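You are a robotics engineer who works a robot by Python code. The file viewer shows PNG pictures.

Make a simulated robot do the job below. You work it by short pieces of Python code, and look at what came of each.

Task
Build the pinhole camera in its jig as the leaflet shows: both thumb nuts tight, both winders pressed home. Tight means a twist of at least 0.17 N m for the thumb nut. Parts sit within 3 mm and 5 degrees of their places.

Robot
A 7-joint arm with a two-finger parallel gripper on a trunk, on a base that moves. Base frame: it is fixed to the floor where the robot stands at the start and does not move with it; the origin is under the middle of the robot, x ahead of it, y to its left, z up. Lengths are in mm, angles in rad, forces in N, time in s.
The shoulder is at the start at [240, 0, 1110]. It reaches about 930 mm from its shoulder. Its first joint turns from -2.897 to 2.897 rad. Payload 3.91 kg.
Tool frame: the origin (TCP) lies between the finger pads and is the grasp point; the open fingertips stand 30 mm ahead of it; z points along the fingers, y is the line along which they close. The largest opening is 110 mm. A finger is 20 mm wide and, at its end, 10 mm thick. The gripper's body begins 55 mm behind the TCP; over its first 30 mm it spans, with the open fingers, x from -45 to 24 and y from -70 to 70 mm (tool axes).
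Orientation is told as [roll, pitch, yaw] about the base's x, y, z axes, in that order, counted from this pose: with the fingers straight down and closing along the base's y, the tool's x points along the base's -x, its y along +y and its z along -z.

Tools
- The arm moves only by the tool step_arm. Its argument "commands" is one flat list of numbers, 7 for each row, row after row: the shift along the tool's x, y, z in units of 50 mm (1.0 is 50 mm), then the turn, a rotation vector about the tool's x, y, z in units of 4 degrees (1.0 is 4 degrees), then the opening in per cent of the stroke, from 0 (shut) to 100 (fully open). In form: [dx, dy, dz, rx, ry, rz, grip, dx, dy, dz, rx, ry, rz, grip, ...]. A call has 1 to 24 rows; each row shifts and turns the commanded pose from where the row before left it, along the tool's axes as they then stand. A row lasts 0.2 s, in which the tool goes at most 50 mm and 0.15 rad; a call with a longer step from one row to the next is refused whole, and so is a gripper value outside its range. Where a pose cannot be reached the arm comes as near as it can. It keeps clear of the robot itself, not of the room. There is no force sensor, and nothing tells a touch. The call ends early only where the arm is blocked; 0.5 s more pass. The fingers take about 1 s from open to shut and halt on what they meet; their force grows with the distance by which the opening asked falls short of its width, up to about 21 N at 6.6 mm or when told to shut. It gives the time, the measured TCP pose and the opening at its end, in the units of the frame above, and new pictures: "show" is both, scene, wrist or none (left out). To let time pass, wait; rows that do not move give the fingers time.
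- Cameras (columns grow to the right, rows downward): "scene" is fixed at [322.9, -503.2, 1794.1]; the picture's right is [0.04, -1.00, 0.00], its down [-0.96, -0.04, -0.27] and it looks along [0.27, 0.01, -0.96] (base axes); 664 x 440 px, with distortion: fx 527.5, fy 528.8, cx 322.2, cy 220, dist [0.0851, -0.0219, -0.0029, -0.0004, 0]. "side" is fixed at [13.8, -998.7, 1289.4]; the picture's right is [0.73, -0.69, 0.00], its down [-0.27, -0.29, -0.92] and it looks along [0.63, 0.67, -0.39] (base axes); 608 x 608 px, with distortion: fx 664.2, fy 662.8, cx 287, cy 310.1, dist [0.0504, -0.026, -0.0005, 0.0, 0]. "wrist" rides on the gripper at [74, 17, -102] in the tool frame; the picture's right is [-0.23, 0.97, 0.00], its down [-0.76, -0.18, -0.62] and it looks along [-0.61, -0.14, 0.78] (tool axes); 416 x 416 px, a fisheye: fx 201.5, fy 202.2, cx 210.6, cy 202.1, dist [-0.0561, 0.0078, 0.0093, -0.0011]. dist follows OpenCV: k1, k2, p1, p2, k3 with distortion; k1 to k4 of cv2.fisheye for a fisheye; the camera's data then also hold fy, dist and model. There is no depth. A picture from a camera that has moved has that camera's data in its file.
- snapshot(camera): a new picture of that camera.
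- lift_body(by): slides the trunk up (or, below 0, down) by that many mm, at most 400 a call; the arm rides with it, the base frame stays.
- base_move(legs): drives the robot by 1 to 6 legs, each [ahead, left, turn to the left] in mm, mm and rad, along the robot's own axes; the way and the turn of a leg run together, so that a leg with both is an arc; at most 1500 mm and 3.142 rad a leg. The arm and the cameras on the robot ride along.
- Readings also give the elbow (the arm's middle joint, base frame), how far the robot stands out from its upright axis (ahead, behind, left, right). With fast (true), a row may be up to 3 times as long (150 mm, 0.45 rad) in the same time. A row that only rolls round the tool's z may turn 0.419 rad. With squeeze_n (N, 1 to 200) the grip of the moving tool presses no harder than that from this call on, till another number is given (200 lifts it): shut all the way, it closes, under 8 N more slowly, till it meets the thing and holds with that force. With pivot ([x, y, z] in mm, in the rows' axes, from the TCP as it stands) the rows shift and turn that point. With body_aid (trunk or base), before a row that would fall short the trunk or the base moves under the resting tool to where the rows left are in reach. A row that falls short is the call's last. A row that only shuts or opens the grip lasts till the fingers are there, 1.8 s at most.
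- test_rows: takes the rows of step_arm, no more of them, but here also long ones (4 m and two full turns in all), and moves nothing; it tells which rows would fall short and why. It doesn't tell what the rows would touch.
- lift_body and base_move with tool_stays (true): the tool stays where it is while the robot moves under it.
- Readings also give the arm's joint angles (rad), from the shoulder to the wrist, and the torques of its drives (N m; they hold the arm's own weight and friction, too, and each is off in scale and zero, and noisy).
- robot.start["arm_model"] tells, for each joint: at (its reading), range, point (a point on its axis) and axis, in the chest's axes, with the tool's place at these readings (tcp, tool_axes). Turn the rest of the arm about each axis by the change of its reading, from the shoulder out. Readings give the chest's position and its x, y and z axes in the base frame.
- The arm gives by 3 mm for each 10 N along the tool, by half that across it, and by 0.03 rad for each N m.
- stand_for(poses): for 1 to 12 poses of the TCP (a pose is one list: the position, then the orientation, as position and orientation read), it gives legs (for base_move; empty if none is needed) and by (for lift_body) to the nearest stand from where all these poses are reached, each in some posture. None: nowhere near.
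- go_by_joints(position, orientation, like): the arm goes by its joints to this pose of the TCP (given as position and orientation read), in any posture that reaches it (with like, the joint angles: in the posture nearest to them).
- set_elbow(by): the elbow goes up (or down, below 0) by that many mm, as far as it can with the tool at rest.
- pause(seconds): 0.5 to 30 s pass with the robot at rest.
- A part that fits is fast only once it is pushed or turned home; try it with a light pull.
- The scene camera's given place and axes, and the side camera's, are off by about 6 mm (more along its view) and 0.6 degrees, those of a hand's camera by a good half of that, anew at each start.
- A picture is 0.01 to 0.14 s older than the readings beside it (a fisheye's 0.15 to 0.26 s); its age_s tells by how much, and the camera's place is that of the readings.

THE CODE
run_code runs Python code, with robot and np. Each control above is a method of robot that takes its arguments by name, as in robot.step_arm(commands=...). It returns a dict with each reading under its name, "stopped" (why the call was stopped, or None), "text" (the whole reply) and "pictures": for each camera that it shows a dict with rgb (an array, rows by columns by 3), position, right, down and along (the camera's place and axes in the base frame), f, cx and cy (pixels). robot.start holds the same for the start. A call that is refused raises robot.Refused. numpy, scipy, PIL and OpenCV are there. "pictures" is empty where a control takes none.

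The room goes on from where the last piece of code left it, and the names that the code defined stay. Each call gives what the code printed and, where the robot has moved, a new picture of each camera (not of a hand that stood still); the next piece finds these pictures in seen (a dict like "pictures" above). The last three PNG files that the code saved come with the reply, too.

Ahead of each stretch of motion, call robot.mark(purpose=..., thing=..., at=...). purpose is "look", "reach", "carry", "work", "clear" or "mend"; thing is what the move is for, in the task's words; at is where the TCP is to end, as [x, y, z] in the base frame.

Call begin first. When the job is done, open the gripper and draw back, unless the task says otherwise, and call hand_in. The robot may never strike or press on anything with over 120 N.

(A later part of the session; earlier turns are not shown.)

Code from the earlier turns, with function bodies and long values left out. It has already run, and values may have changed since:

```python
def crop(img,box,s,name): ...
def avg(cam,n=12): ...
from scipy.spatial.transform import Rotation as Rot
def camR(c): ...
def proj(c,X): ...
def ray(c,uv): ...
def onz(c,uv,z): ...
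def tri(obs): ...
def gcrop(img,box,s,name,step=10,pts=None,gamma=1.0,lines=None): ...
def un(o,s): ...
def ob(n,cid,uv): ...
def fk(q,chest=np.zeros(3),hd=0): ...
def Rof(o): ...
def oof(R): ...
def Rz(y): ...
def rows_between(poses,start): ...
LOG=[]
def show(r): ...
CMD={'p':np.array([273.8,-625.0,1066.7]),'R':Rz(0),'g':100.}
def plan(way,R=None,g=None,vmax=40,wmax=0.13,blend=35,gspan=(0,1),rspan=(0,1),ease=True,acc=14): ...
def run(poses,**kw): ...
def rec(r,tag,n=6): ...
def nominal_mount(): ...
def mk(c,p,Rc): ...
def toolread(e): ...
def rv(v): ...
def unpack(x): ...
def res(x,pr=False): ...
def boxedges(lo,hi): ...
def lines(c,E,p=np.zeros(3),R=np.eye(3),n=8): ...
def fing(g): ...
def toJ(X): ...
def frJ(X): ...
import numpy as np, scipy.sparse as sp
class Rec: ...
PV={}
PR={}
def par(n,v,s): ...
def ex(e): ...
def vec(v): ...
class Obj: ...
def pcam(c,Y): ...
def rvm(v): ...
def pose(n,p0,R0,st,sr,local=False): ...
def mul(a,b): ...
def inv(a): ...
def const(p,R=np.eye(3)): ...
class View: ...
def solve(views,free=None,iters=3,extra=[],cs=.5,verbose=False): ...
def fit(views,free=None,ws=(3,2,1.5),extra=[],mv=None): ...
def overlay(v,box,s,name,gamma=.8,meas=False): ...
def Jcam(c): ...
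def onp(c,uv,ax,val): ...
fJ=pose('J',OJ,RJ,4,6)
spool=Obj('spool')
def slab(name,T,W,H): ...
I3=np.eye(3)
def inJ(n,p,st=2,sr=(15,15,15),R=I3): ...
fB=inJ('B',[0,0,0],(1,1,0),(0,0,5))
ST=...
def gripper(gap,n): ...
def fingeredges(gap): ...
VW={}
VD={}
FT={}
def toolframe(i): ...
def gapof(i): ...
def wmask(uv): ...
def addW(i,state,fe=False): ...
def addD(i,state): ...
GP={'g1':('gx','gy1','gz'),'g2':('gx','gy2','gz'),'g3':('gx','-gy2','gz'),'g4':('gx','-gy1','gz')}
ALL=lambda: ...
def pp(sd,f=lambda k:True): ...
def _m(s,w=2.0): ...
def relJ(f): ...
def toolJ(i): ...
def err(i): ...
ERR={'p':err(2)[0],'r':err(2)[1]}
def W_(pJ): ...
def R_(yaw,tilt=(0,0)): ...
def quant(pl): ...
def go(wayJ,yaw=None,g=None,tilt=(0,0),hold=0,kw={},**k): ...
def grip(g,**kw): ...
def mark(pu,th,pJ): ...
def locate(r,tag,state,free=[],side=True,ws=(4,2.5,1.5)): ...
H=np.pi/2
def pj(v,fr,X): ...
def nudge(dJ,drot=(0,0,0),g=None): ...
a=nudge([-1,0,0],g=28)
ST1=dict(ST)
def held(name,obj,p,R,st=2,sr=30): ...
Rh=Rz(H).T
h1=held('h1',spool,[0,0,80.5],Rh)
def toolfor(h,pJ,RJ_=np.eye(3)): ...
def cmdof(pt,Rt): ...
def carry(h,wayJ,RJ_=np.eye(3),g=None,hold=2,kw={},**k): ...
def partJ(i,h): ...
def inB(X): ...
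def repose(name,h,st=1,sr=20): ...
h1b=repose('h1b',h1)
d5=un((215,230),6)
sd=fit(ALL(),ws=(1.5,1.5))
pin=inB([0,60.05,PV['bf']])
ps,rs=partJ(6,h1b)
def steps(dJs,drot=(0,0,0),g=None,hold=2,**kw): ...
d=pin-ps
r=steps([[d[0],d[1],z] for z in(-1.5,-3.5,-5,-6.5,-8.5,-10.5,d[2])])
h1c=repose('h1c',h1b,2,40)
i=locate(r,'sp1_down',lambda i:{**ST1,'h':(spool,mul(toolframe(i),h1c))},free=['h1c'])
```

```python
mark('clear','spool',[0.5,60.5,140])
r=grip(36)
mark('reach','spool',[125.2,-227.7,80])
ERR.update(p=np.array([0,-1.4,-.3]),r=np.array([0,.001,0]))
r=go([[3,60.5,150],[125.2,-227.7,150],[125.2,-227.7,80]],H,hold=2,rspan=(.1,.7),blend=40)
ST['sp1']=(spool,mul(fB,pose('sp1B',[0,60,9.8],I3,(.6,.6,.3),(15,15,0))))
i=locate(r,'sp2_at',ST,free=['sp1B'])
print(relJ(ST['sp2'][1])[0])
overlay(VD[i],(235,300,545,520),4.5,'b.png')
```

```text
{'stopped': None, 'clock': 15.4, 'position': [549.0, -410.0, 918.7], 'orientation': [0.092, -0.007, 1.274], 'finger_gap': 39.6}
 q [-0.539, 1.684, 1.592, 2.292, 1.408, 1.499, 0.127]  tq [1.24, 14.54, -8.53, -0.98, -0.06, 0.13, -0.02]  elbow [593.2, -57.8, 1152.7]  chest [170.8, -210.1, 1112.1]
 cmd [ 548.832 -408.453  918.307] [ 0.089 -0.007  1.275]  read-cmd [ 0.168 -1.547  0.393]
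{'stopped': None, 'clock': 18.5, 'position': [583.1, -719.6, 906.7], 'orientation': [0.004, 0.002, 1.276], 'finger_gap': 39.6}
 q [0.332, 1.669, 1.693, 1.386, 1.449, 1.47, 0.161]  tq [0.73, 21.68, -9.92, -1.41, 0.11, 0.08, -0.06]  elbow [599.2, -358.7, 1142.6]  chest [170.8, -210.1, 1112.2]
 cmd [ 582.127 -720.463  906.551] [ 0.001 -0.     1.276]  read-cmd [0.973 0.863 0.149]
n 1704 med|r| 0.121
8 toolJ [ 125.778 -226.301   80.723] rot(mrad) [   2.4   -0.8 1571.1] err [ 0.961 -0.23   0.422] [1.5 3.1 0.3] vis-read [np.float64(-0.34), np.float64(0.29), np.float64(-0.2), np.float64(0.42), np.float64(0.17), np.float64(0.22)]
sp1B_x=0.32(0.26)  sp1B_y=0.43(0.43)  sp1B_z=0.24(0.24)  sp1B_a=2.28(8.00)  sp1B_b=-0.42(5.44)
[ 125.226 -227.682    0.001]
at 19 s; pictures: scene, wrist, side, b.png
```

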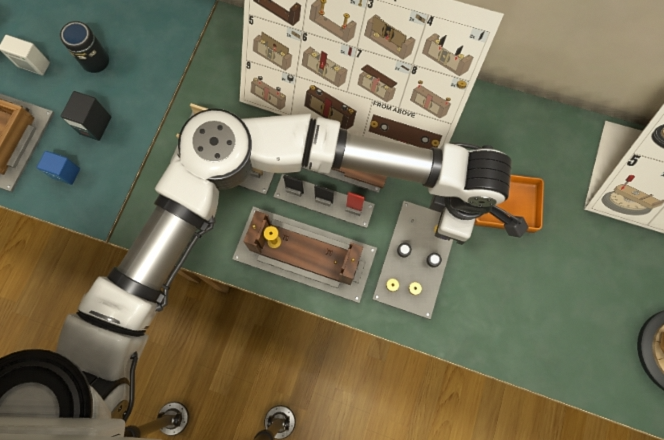

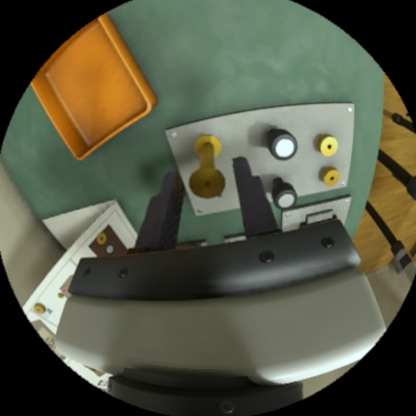

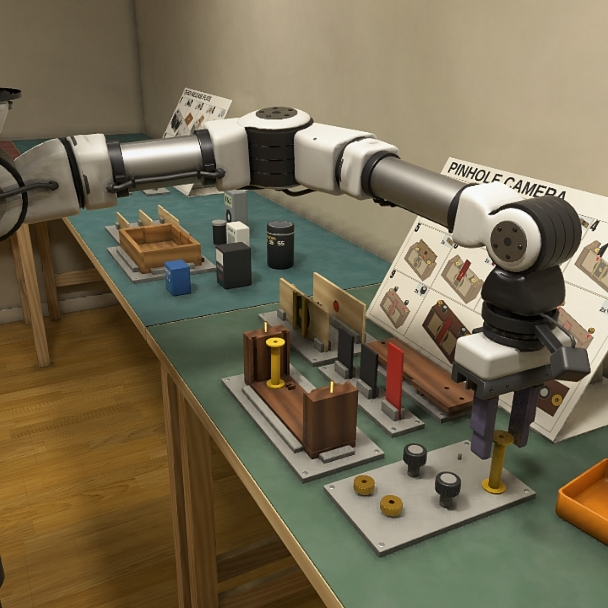

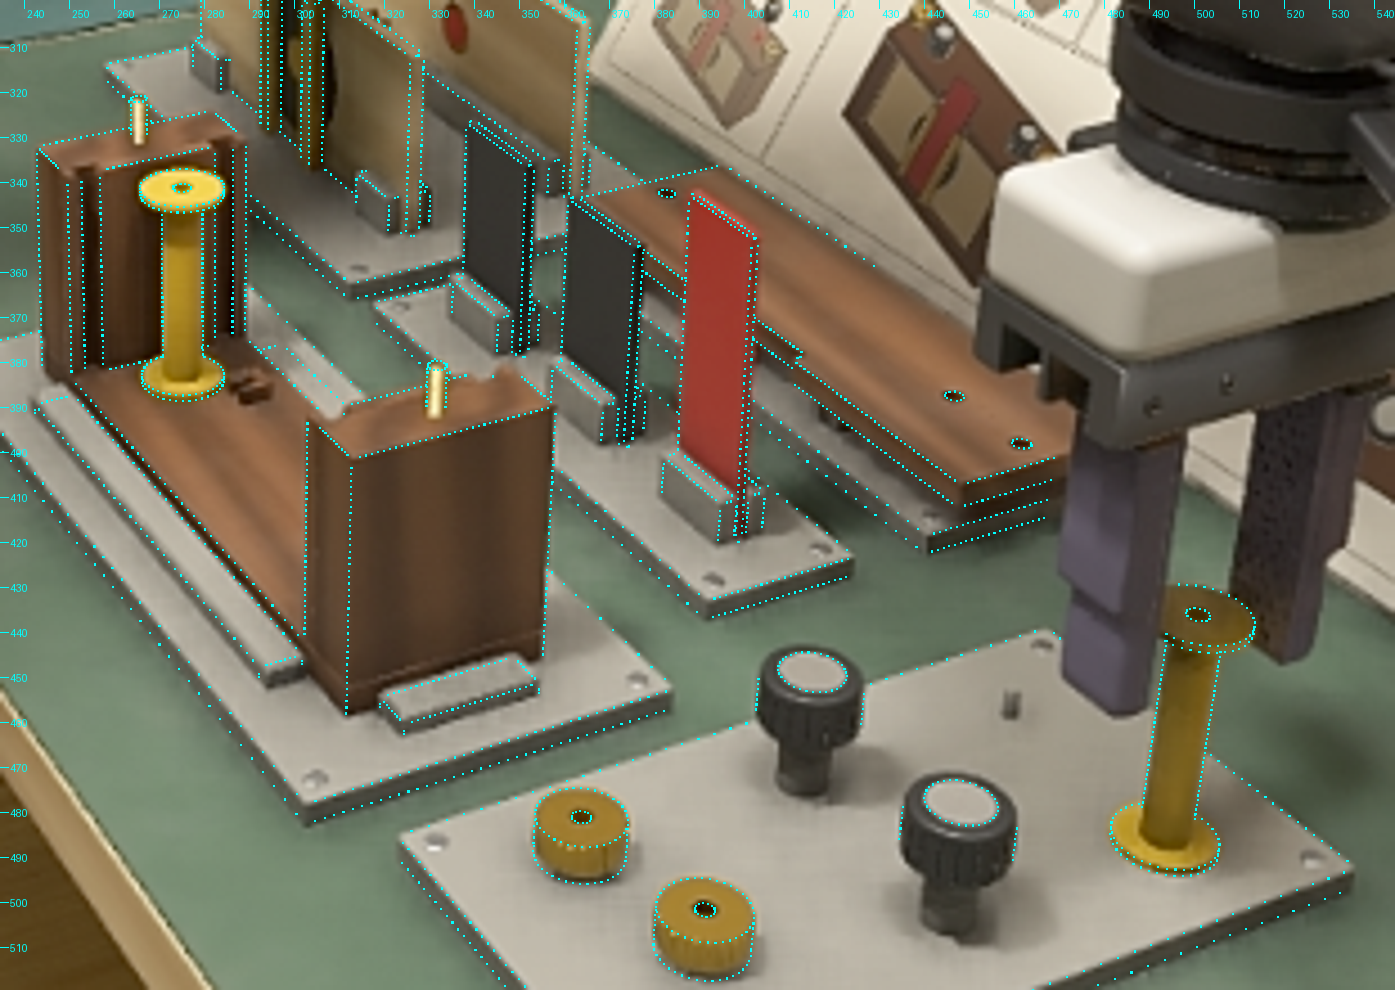

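```python
a=nudge([-.6,-1.2,0],g=28); r=run([a,(a[0],a[1],0)],squeeze_n=9)
mark('carry','spool',[0.2,-59.8,91])
ERR.update(p=np.array([0,-1.0,0]))
r=go([[125.2,-227.7,188],[0.2,-54,188],[0.2,-56,150]],H,hold=2,blend=30)
ST2=dict(ST); del ST2['sp2']
h2=pose('h2',[0,0,80.7],Rh,3,50)
i=locate(r,'sp2_over',lambda i:{**ST2,'h':(spool,mul(toolframe(i),h2))},free=['h2'],ws=(5,3,2,1.5))
print('spool in J',partJ(i,h2))
overlay(VW[i],(120,60,330,250),6,'a.png'); overlay(VD[i],(270,280,390,440),7,'b.png')
```

```text
{'stopped': None, 'clock': 20.0, 'position': [581.9, -720.7, 907.8], 'orientation': [0.004, 0.002, 1.276], 'finger_gap': 24.2}
 q [0.333, 1.669, 1.693, 1.384, 1.449, 1.47, 0.159]  tq [1.26, 21.66, -9.73, -1.6, 0.01, 0.12, 0.02]  elbow [598.1, -361.5, 1142.5]  chest [170.8, -210.1, 1112.1]
 cmd [ 581.204 -721.436  906.552] [ 0.001 -0.     1.276]  read-cmd [0.696 0.736 1.248]
{'stopped': None, 'clock': 22.9, 'position': [511.5, -521.3, 975.3], 'orientation': [0.004, 0.002, 1.276], 'finger_gap': 24.2}
 q [-0.202, 1.805, 1.489, 2.166, 1.33, 1.506, -0.099]  tq [1.0, 15.45, -9.32, -2.53, 0.0, 0.18, 0.04]  elbow [616.6, -176.8, 1196.5]  chest [169.3, -209.0, 1108.6]
 cmd [ 512.581 -520.262  976.456] [ 0.001 -0.     1.276]  read-cmd [-1.081 -1.038 -1.156]
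n 2021 med|r| 0.117
9 toolJ [ -0.814 -55.389 149.229] rot(mrad) [   1.1    2.1 1572. ] err [-0.794 -0.121 -0.769] [-1.7  2.7  1.2] vis-read [np.float64(-0.49), np.float64(-0.94), np.float64(1.5), np.float64(-0.23), np.float64(-0.55), np.float64(0.98)]
h2_x=-0.54(0.24)  h2_y=-0.59(0.13)  h2_z=0.07(0.31)  h2_a=5.95(2.50)  h2_b=0.21(3.76)  h2_c=0.20(49.99)
spool in J (array([ -0.313, -55.024,  68.462]), array([-2.3, -4.8,  1. ]))
at 23 s; pictures: scene, wrist, side, a.png, b.png
```

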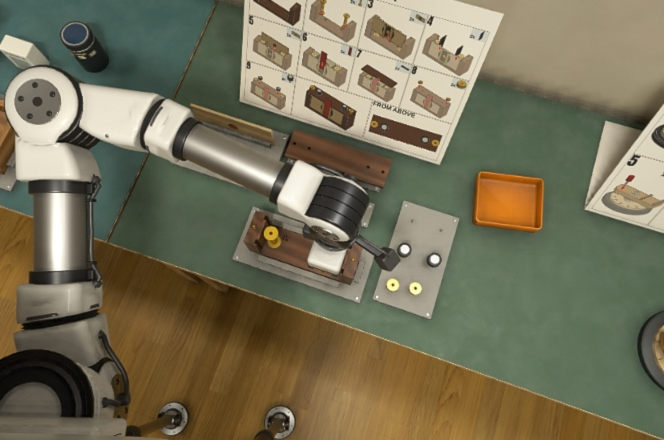

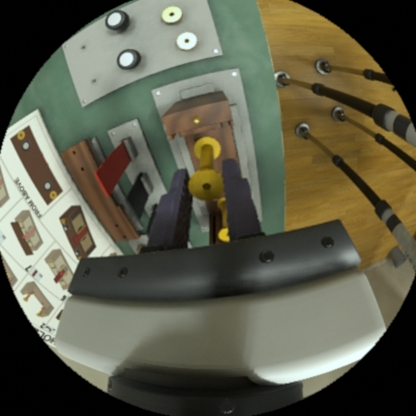

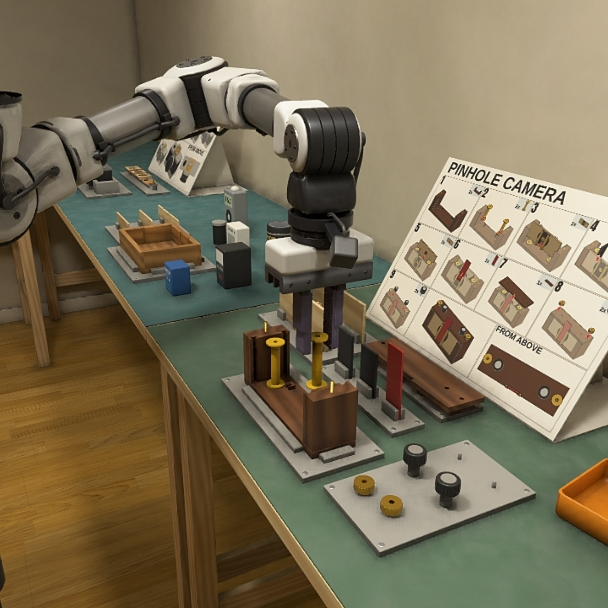

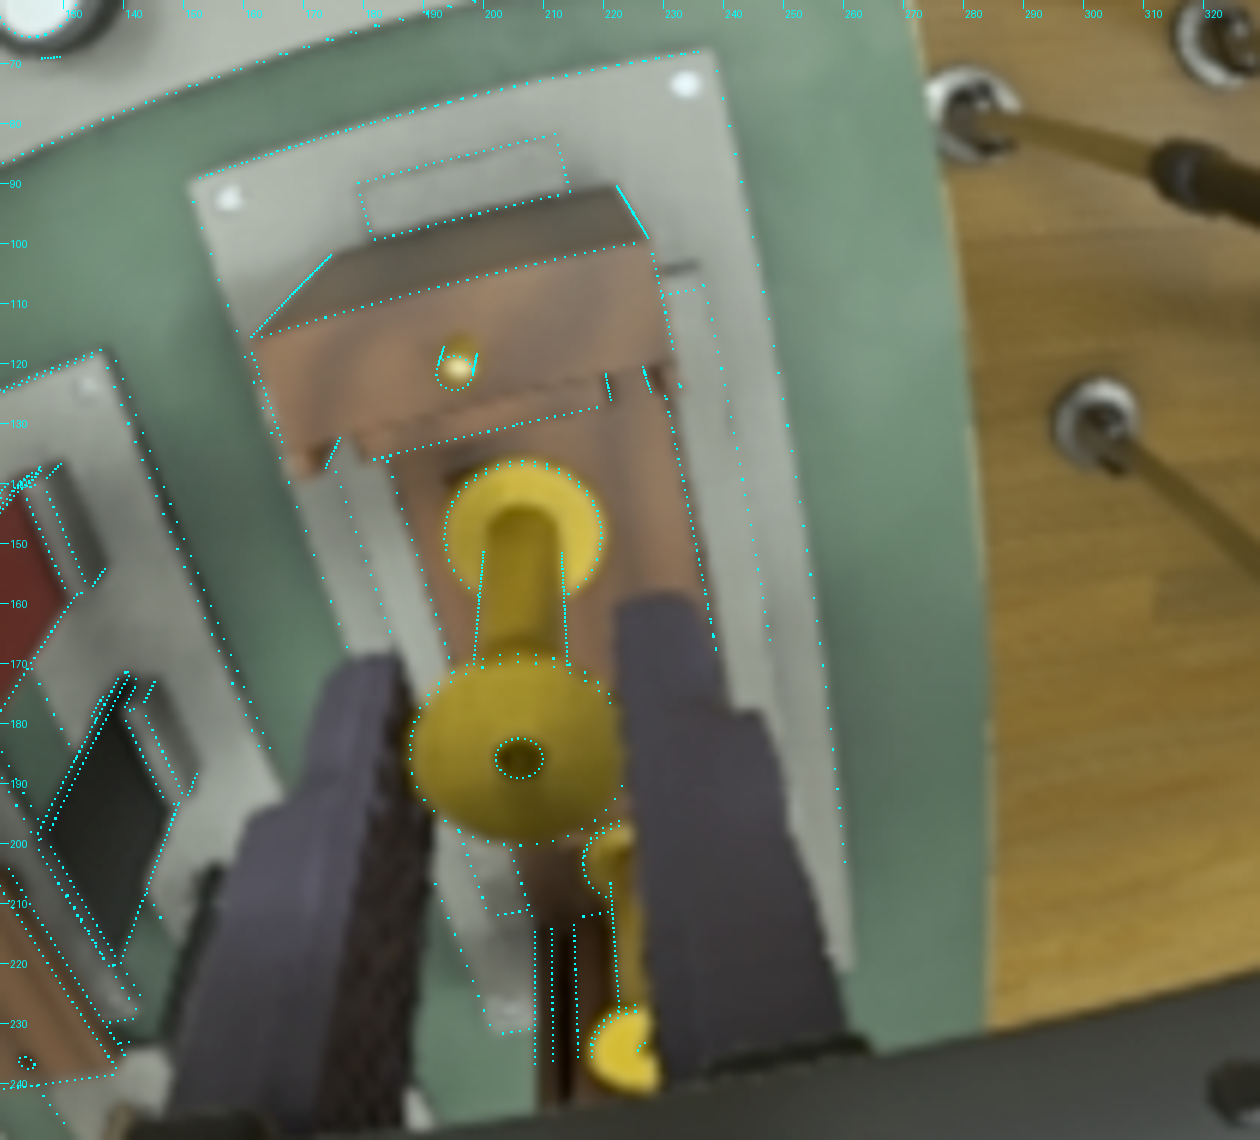

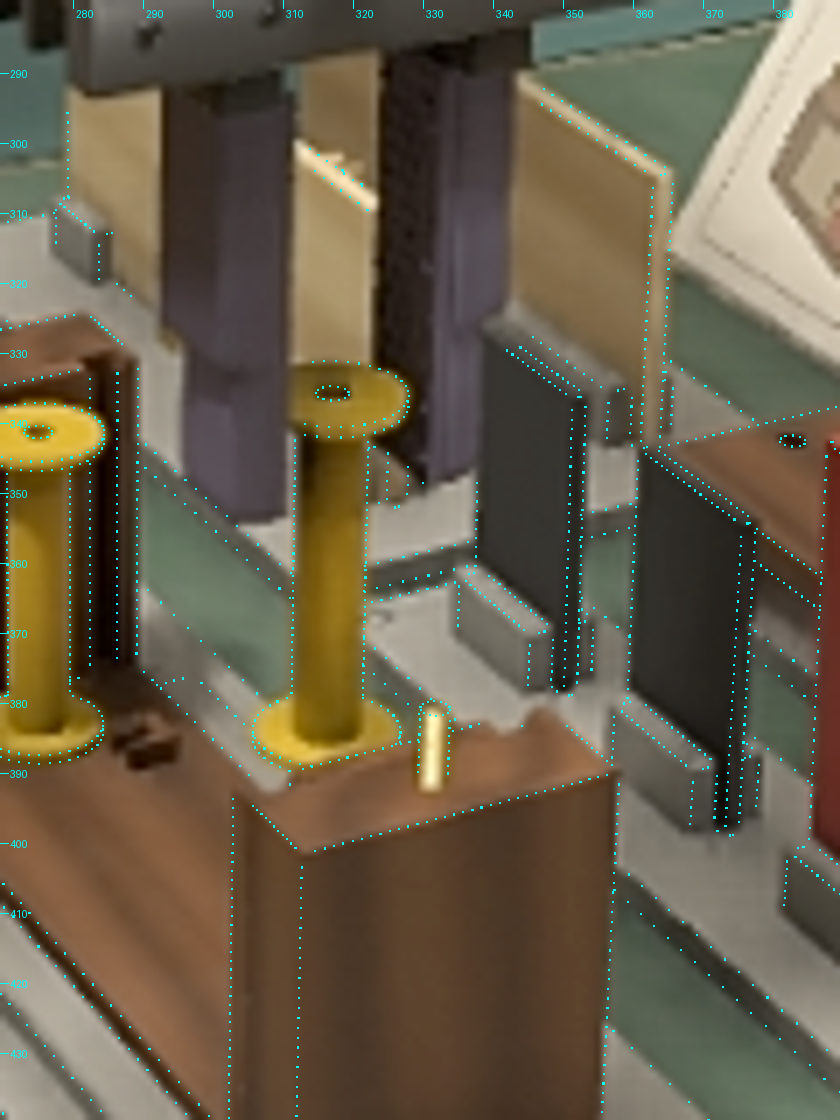

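```python
ERR.update(p=err(9)[0],r=err(9)[1])
pin=inB([0,-60.0,PV['bf']])+[.15,.1,0]; print(pin)
r=carry(h2,[[pin[0],pin[1],21.5]],vmax=15,acc=5)
i=locate(r,'sp2_pin',lambda i:{**ST2,'h':(spool,mul(toolframe(i),h2))})
print('spool in J',partJ(i,h2))
overlay(VW[i],(130,80,290,230),8,'a.png'); overlay(VD[i],(280,330,370,420),10,'b.png')
```

```text
[  0.34  -59.656   9.782]
{'stopped': None, 'clock': 24.6, 'position': [513.6, -524.7, 929.2], 'orientation': [0.002, 0.002, 1.276], 'finger_gap': 24.2}
 q [-0.178, 1.756, 1.595, 2.171, 1.429, 1.447, -0.117]  tq [0.81, 14.63, -8.88, -1.77, 0.05, 0.05, -0.01]  elbow [625.7, -182.9, 1174.4]  chest [169.2, -209.0, 1108.6]
 cmd [ 512.101 -525.155  929.494] [ 0.006 -0.003  1.275]  read-cmd [ 1.499  0.455 -0.294]
n 1837 med|r| 0.11
10 toolJ [  1.067 -60.008 103.794] rot(mrad) [   1.4    0.4 1571.3] err [ 0.07  -0.172  0.755] [-3.7 -1.4  1.5] vis-read [np.float64(-2.1), np.float64(-0.64), np.float64(0.99), np.float64(0.14), np.float64(1.35), np.float64(-0.08)]
spool in J (array([  1.545, -59.506,  23.027]), array([-0.6, -4.5,  0.3]))
at 25 s; pictures: scene, wrist, side, a.png, b.png
```

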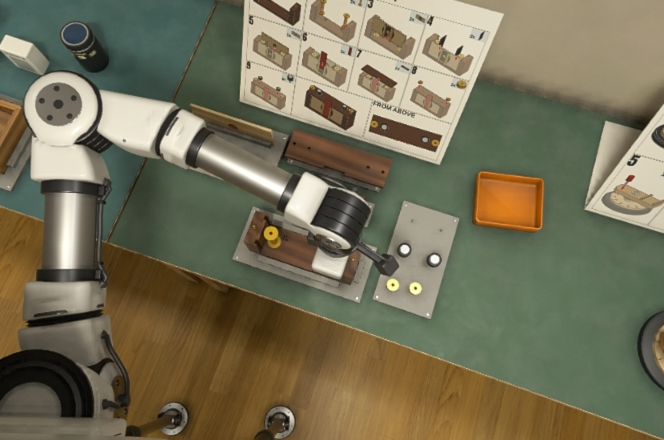

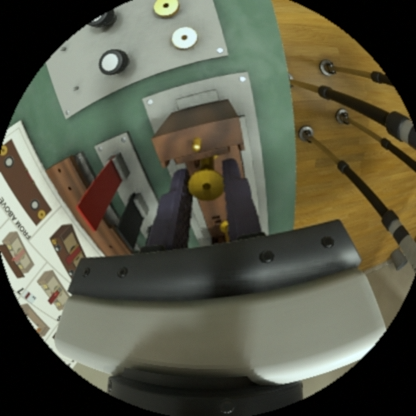

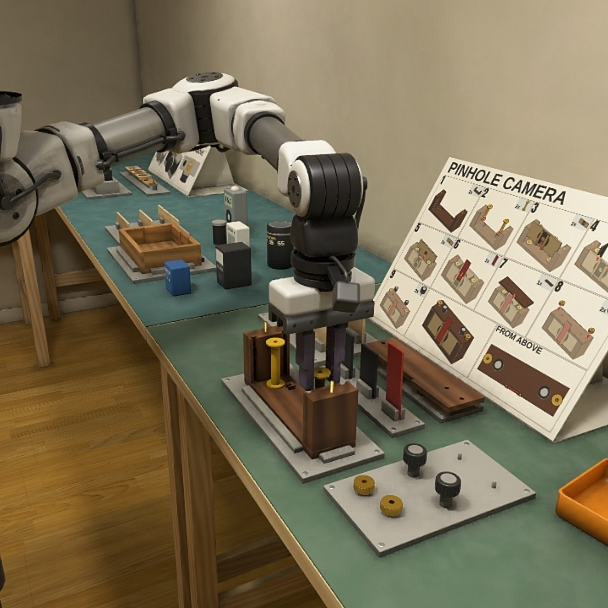

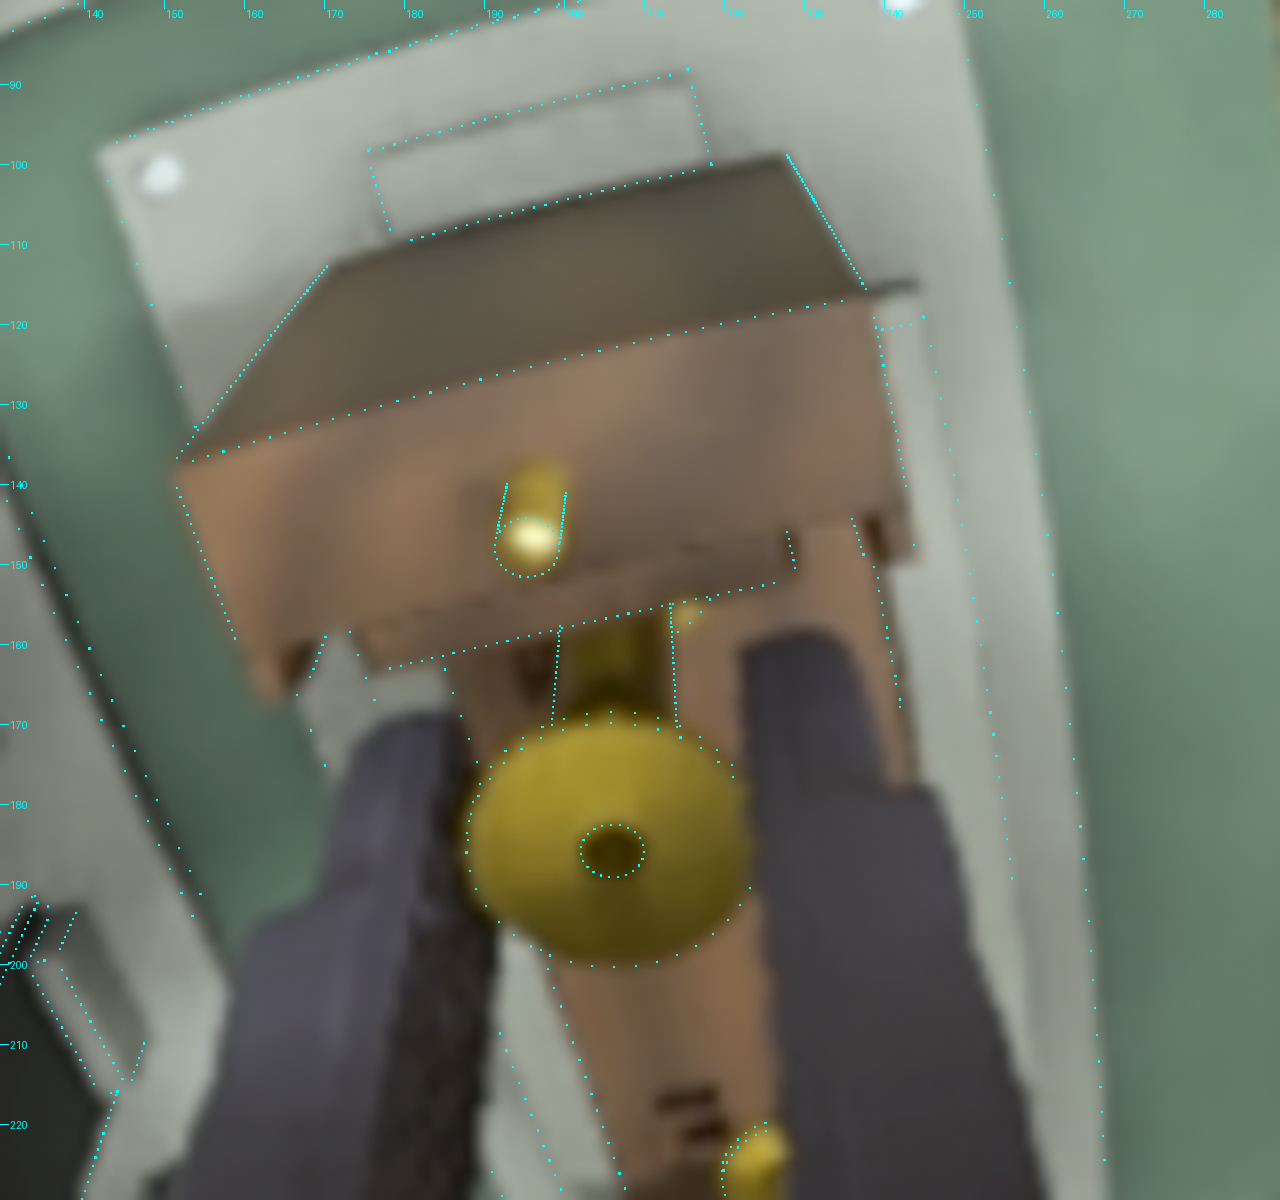

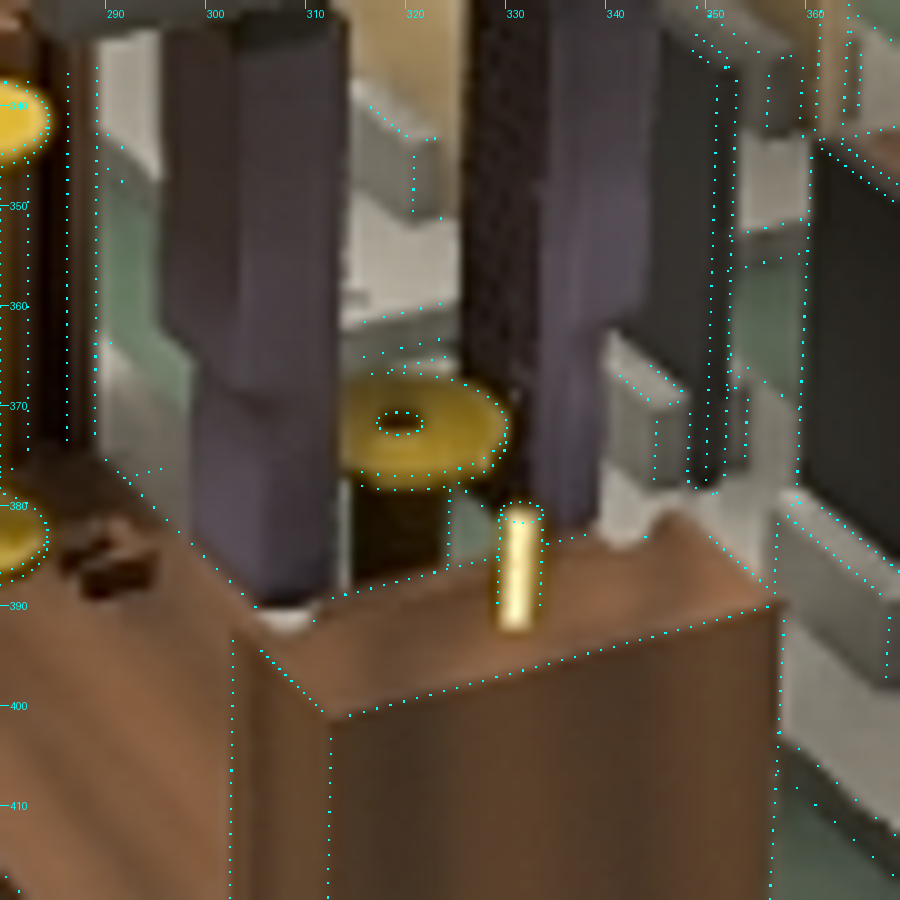

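```python
for k in PR:
    if k[0]=='T' and k[-2:] in('_x','_y','_z'): PR[k]=(0,1.0)
def toolframe(i):
    if i not in FT: FT[i]=pose(f'T{i}',*toolread(LOG[i]),1.0,1.5)
    return FT[i]
sd=fit([VW[9],VW[10],VD[9],VD[10]],free=set(FT[9].keys+FT[10].keys+h2.keys),ws=(1.5,1.5))
ps,rs=partJ(10,h2); print(ps,rs); d=pin-ps; print(d)
r=steps([[d[0],d[1],z] for z in(-1.5,-3.5,-5,-6.5,-8.5,-10.5,-12,d[2])])
h2c=repose('h2c',h2,1,20)
i=locate(r,'sp2_down',lambda i:{**ST2,'h':(spool,mul(toolframe(i),h2c))},free=['h2c'])
print('spool in J',partJ(i,h2c),partJ(i,h2))
overlay(VW[i],(130,80,290,230),8,'a.png'); overlay(VD[i],(280,330,370,420),10,'b.png')
```

```text
n 3858 med|r| 0.114
n 3858 med|r| 0.114
[  1.601 -59.529  23.162] [-0.3 -5.2 -0. ]
[ -1.262  -0.127 -13.379]
{'stopped': None, 'clock': 26.7, 'position': [510.7, -525.2, 917.3], 'orientation': [0.004, 0.002, 1.276], 'finger_gap': 24.2}
 q [-0.171, 1.742, 1.625, 2.175, 1.457, 1.429, -0.126]  tq [1.18, 15.07, -9.4, -1.33, -0.02, 0.12, 0.02]  elbow [624.4, -186.8, 1168.1]  chest [169.2, -209.0, 1108.6]
 cmd [ 510.836 -524.903  916.117] [ 0.006 -0.003  1.275]  read-cmd [-0.136 -0.297  1.183]
n 1736 med|r| 0.11
11 toolJ [ -0.375 -60.433  90.336] rot(mrad) [   1.3    0.5 1571.2] err [-0.189 -0.405  0.677] [-3.7 -1.6  1.4] vis-read [np.float64(0.27), np.float64(-1.52), np.float64(-0.03), np.float64(-0.41), np.float64(-0.6), np.float64(1.23)]
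h2c_x=0.69(0.66)  h2c_y=-0.24(0.38)  h2c_z=-0.75(0.32)  h2c_a=7.06(6.70)  h2c_b=3.81(9.88)  h2c_c=0.11(20.00)
spool in J (array([  0.417, -60.631,  10.454]), array([ -4.3, -12.3,  -0.2])) (array([  0.179, -59.942,   9.701]), array([-0.5, -5.2, -0.1]))
at 27 s; pictures: scene, wrist, side, a.png, b.png
```

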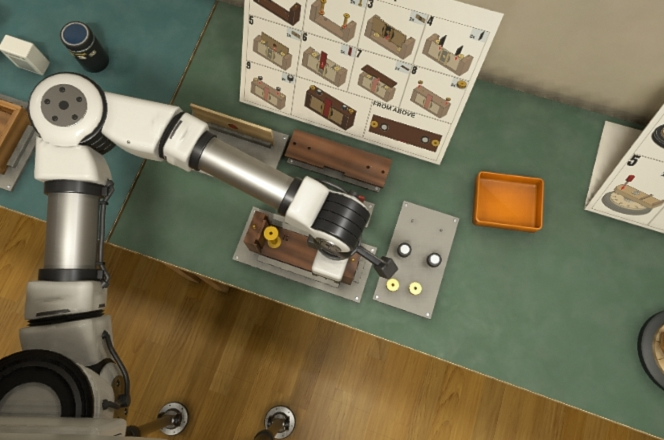

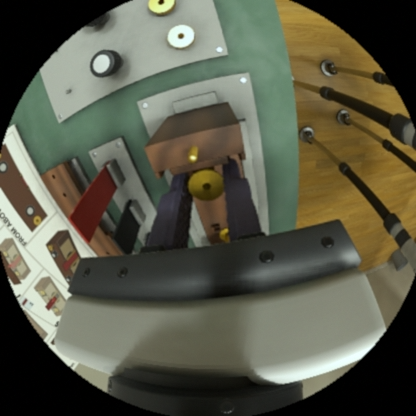

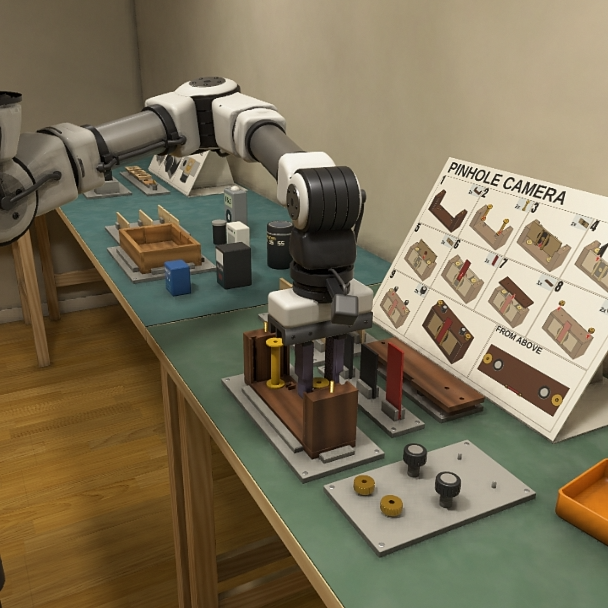

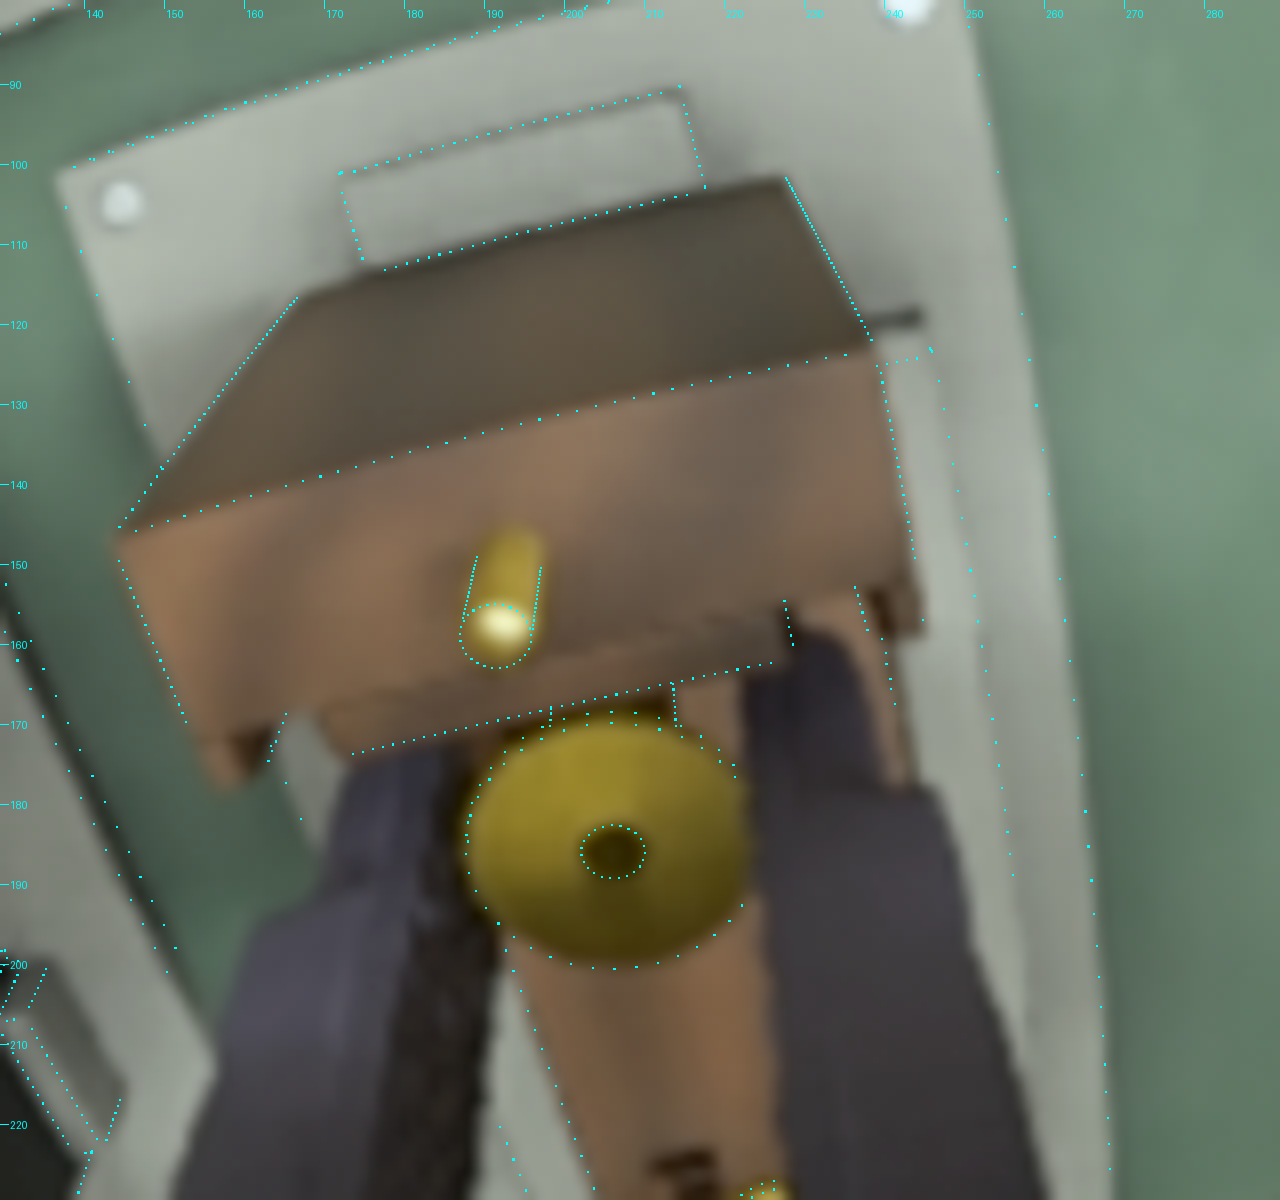

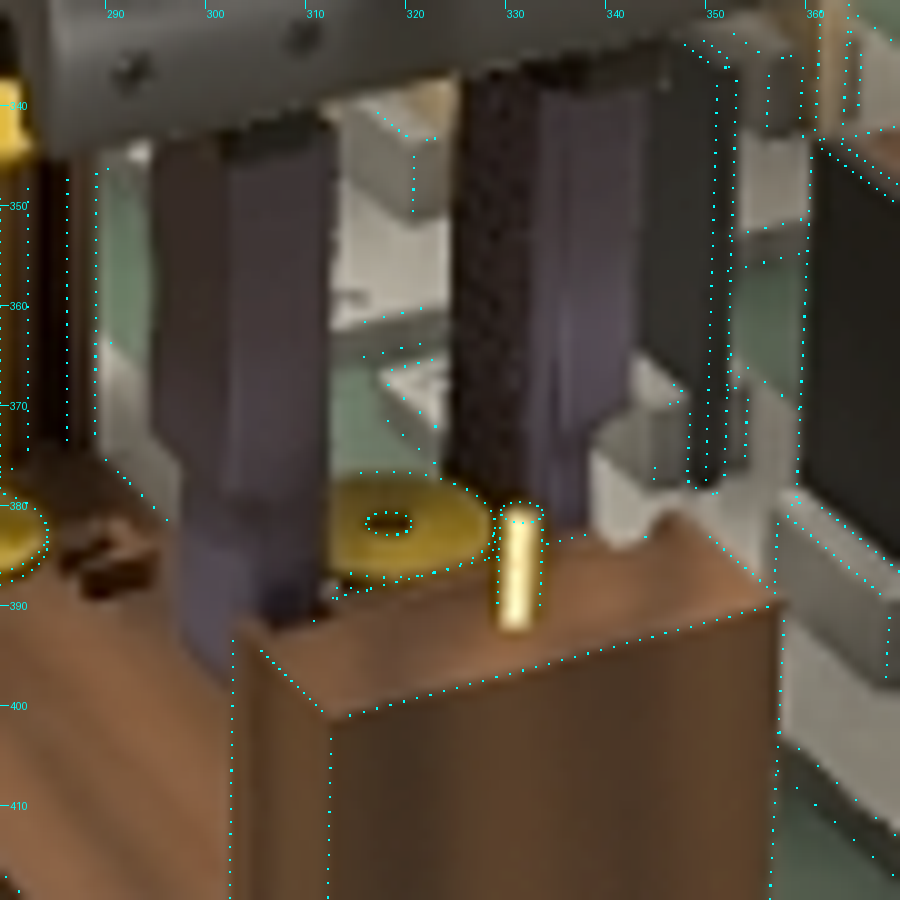

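```python
mark('clear','spool',[0,-60,140])
r=grip(33)
mark('reach','front panel',[120.7,210.3,78])
ERR.update(p=np.array([-.3,-.6,0]),r=np.array([-.002,0,.001]))
r=go([[-.3,-59.5,150],[120.7,210.3,150],[120.7,210.3,116]],H,g=24,gspan=(.3,.6),hold=2,blend=35)
ST['sp2']=(spool,mul(fB,pose('sp2B',[0,-60,9.8],I3,(.6,.6,.3),(15,15,0))))
i=locate(r,'front_hover',ST,free=['sp2B','fr'])
gcrop(LOG[i]['W']['rgb'],(140,60,290,250),7,'a.png',gamma=.7); overlay(VW[i],(100,20,330,250),6,'b.png'); overlay(VD[i],(235,220,400,420),6,'c.png')
```

```text
{'stopped': None, 'clock': 27.5, 'position': [510.7, -525.2, 917.3], 'orientation': [0.004, 0.002, 1.276], 'finger_gap': 36.3}
 q [-0.171, 1.742, 1.625, 2.175, 1.457, 1.429, -0.126]  tq [0.85, 15.14, -9.46, -1.67, 0.03, 0.2, -0.01]  elbow [624.4, -186.8, 1168.1]  chest [169.2, -209.0, 1108.6]
 cmd [ 510.836 -524.903  916.117] [ 0.006 -0.003  1.275]  read-cmd [-0.136 -0.297  1.183]
{'stopped': None, 'clock': 30.8, 'position': [705.0, -301.4, 942.9], 'orientation': [0.001, 0.001, 1.273], 'finger_gap': 27.7}
 q [-0.799, 1.679, 1.546, 2.005, 1.463, 1.548, 0.661]  tq [1.16, 16.99, -10.03, -1.34, -0.03, 0.11, -0.03]  elbow [546.1, 21.9, 1150.3]  chest [170.6, -209.4, 1111.5]
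 cmd [ 705.57  -300.906  942.252] [ 0.002 -0.002  1.275]  read-cmd [-0.57  -0.494  0.648]
n 1742 med|r| 0.117
12 toolJ [120.923 209.235 115.394] rot(mrad) [  -1.4    2.1 1568. ] err [-0.397 -1.683 -0.607] [-4.4 -0.7 -1.8] vis-read [np.float64(-0.81), np.float64(0.41), np.float64(-1.16), np.float64(-2.93), np.float64(-0.8), np.float64(1.28)]
fr_x=-0.75(0.23)  fr_y=-0.77(0.18)  fr_z=0.00(0.01)  fr_a=0.05(1.63)  fr_b=-2.39(3.92)  fr_c=-0.43(1.32)  sp2B_x=0.11(0.50)  sp2B_y=0.10(0.50)  sp2B_z=0.06(0.26)  sp2B_a=-6.05(8.57)  sp2B_b=1.90(8.84)
at 31 s; pictures: scene, wrist, side, a.png, b.png, c.png
```

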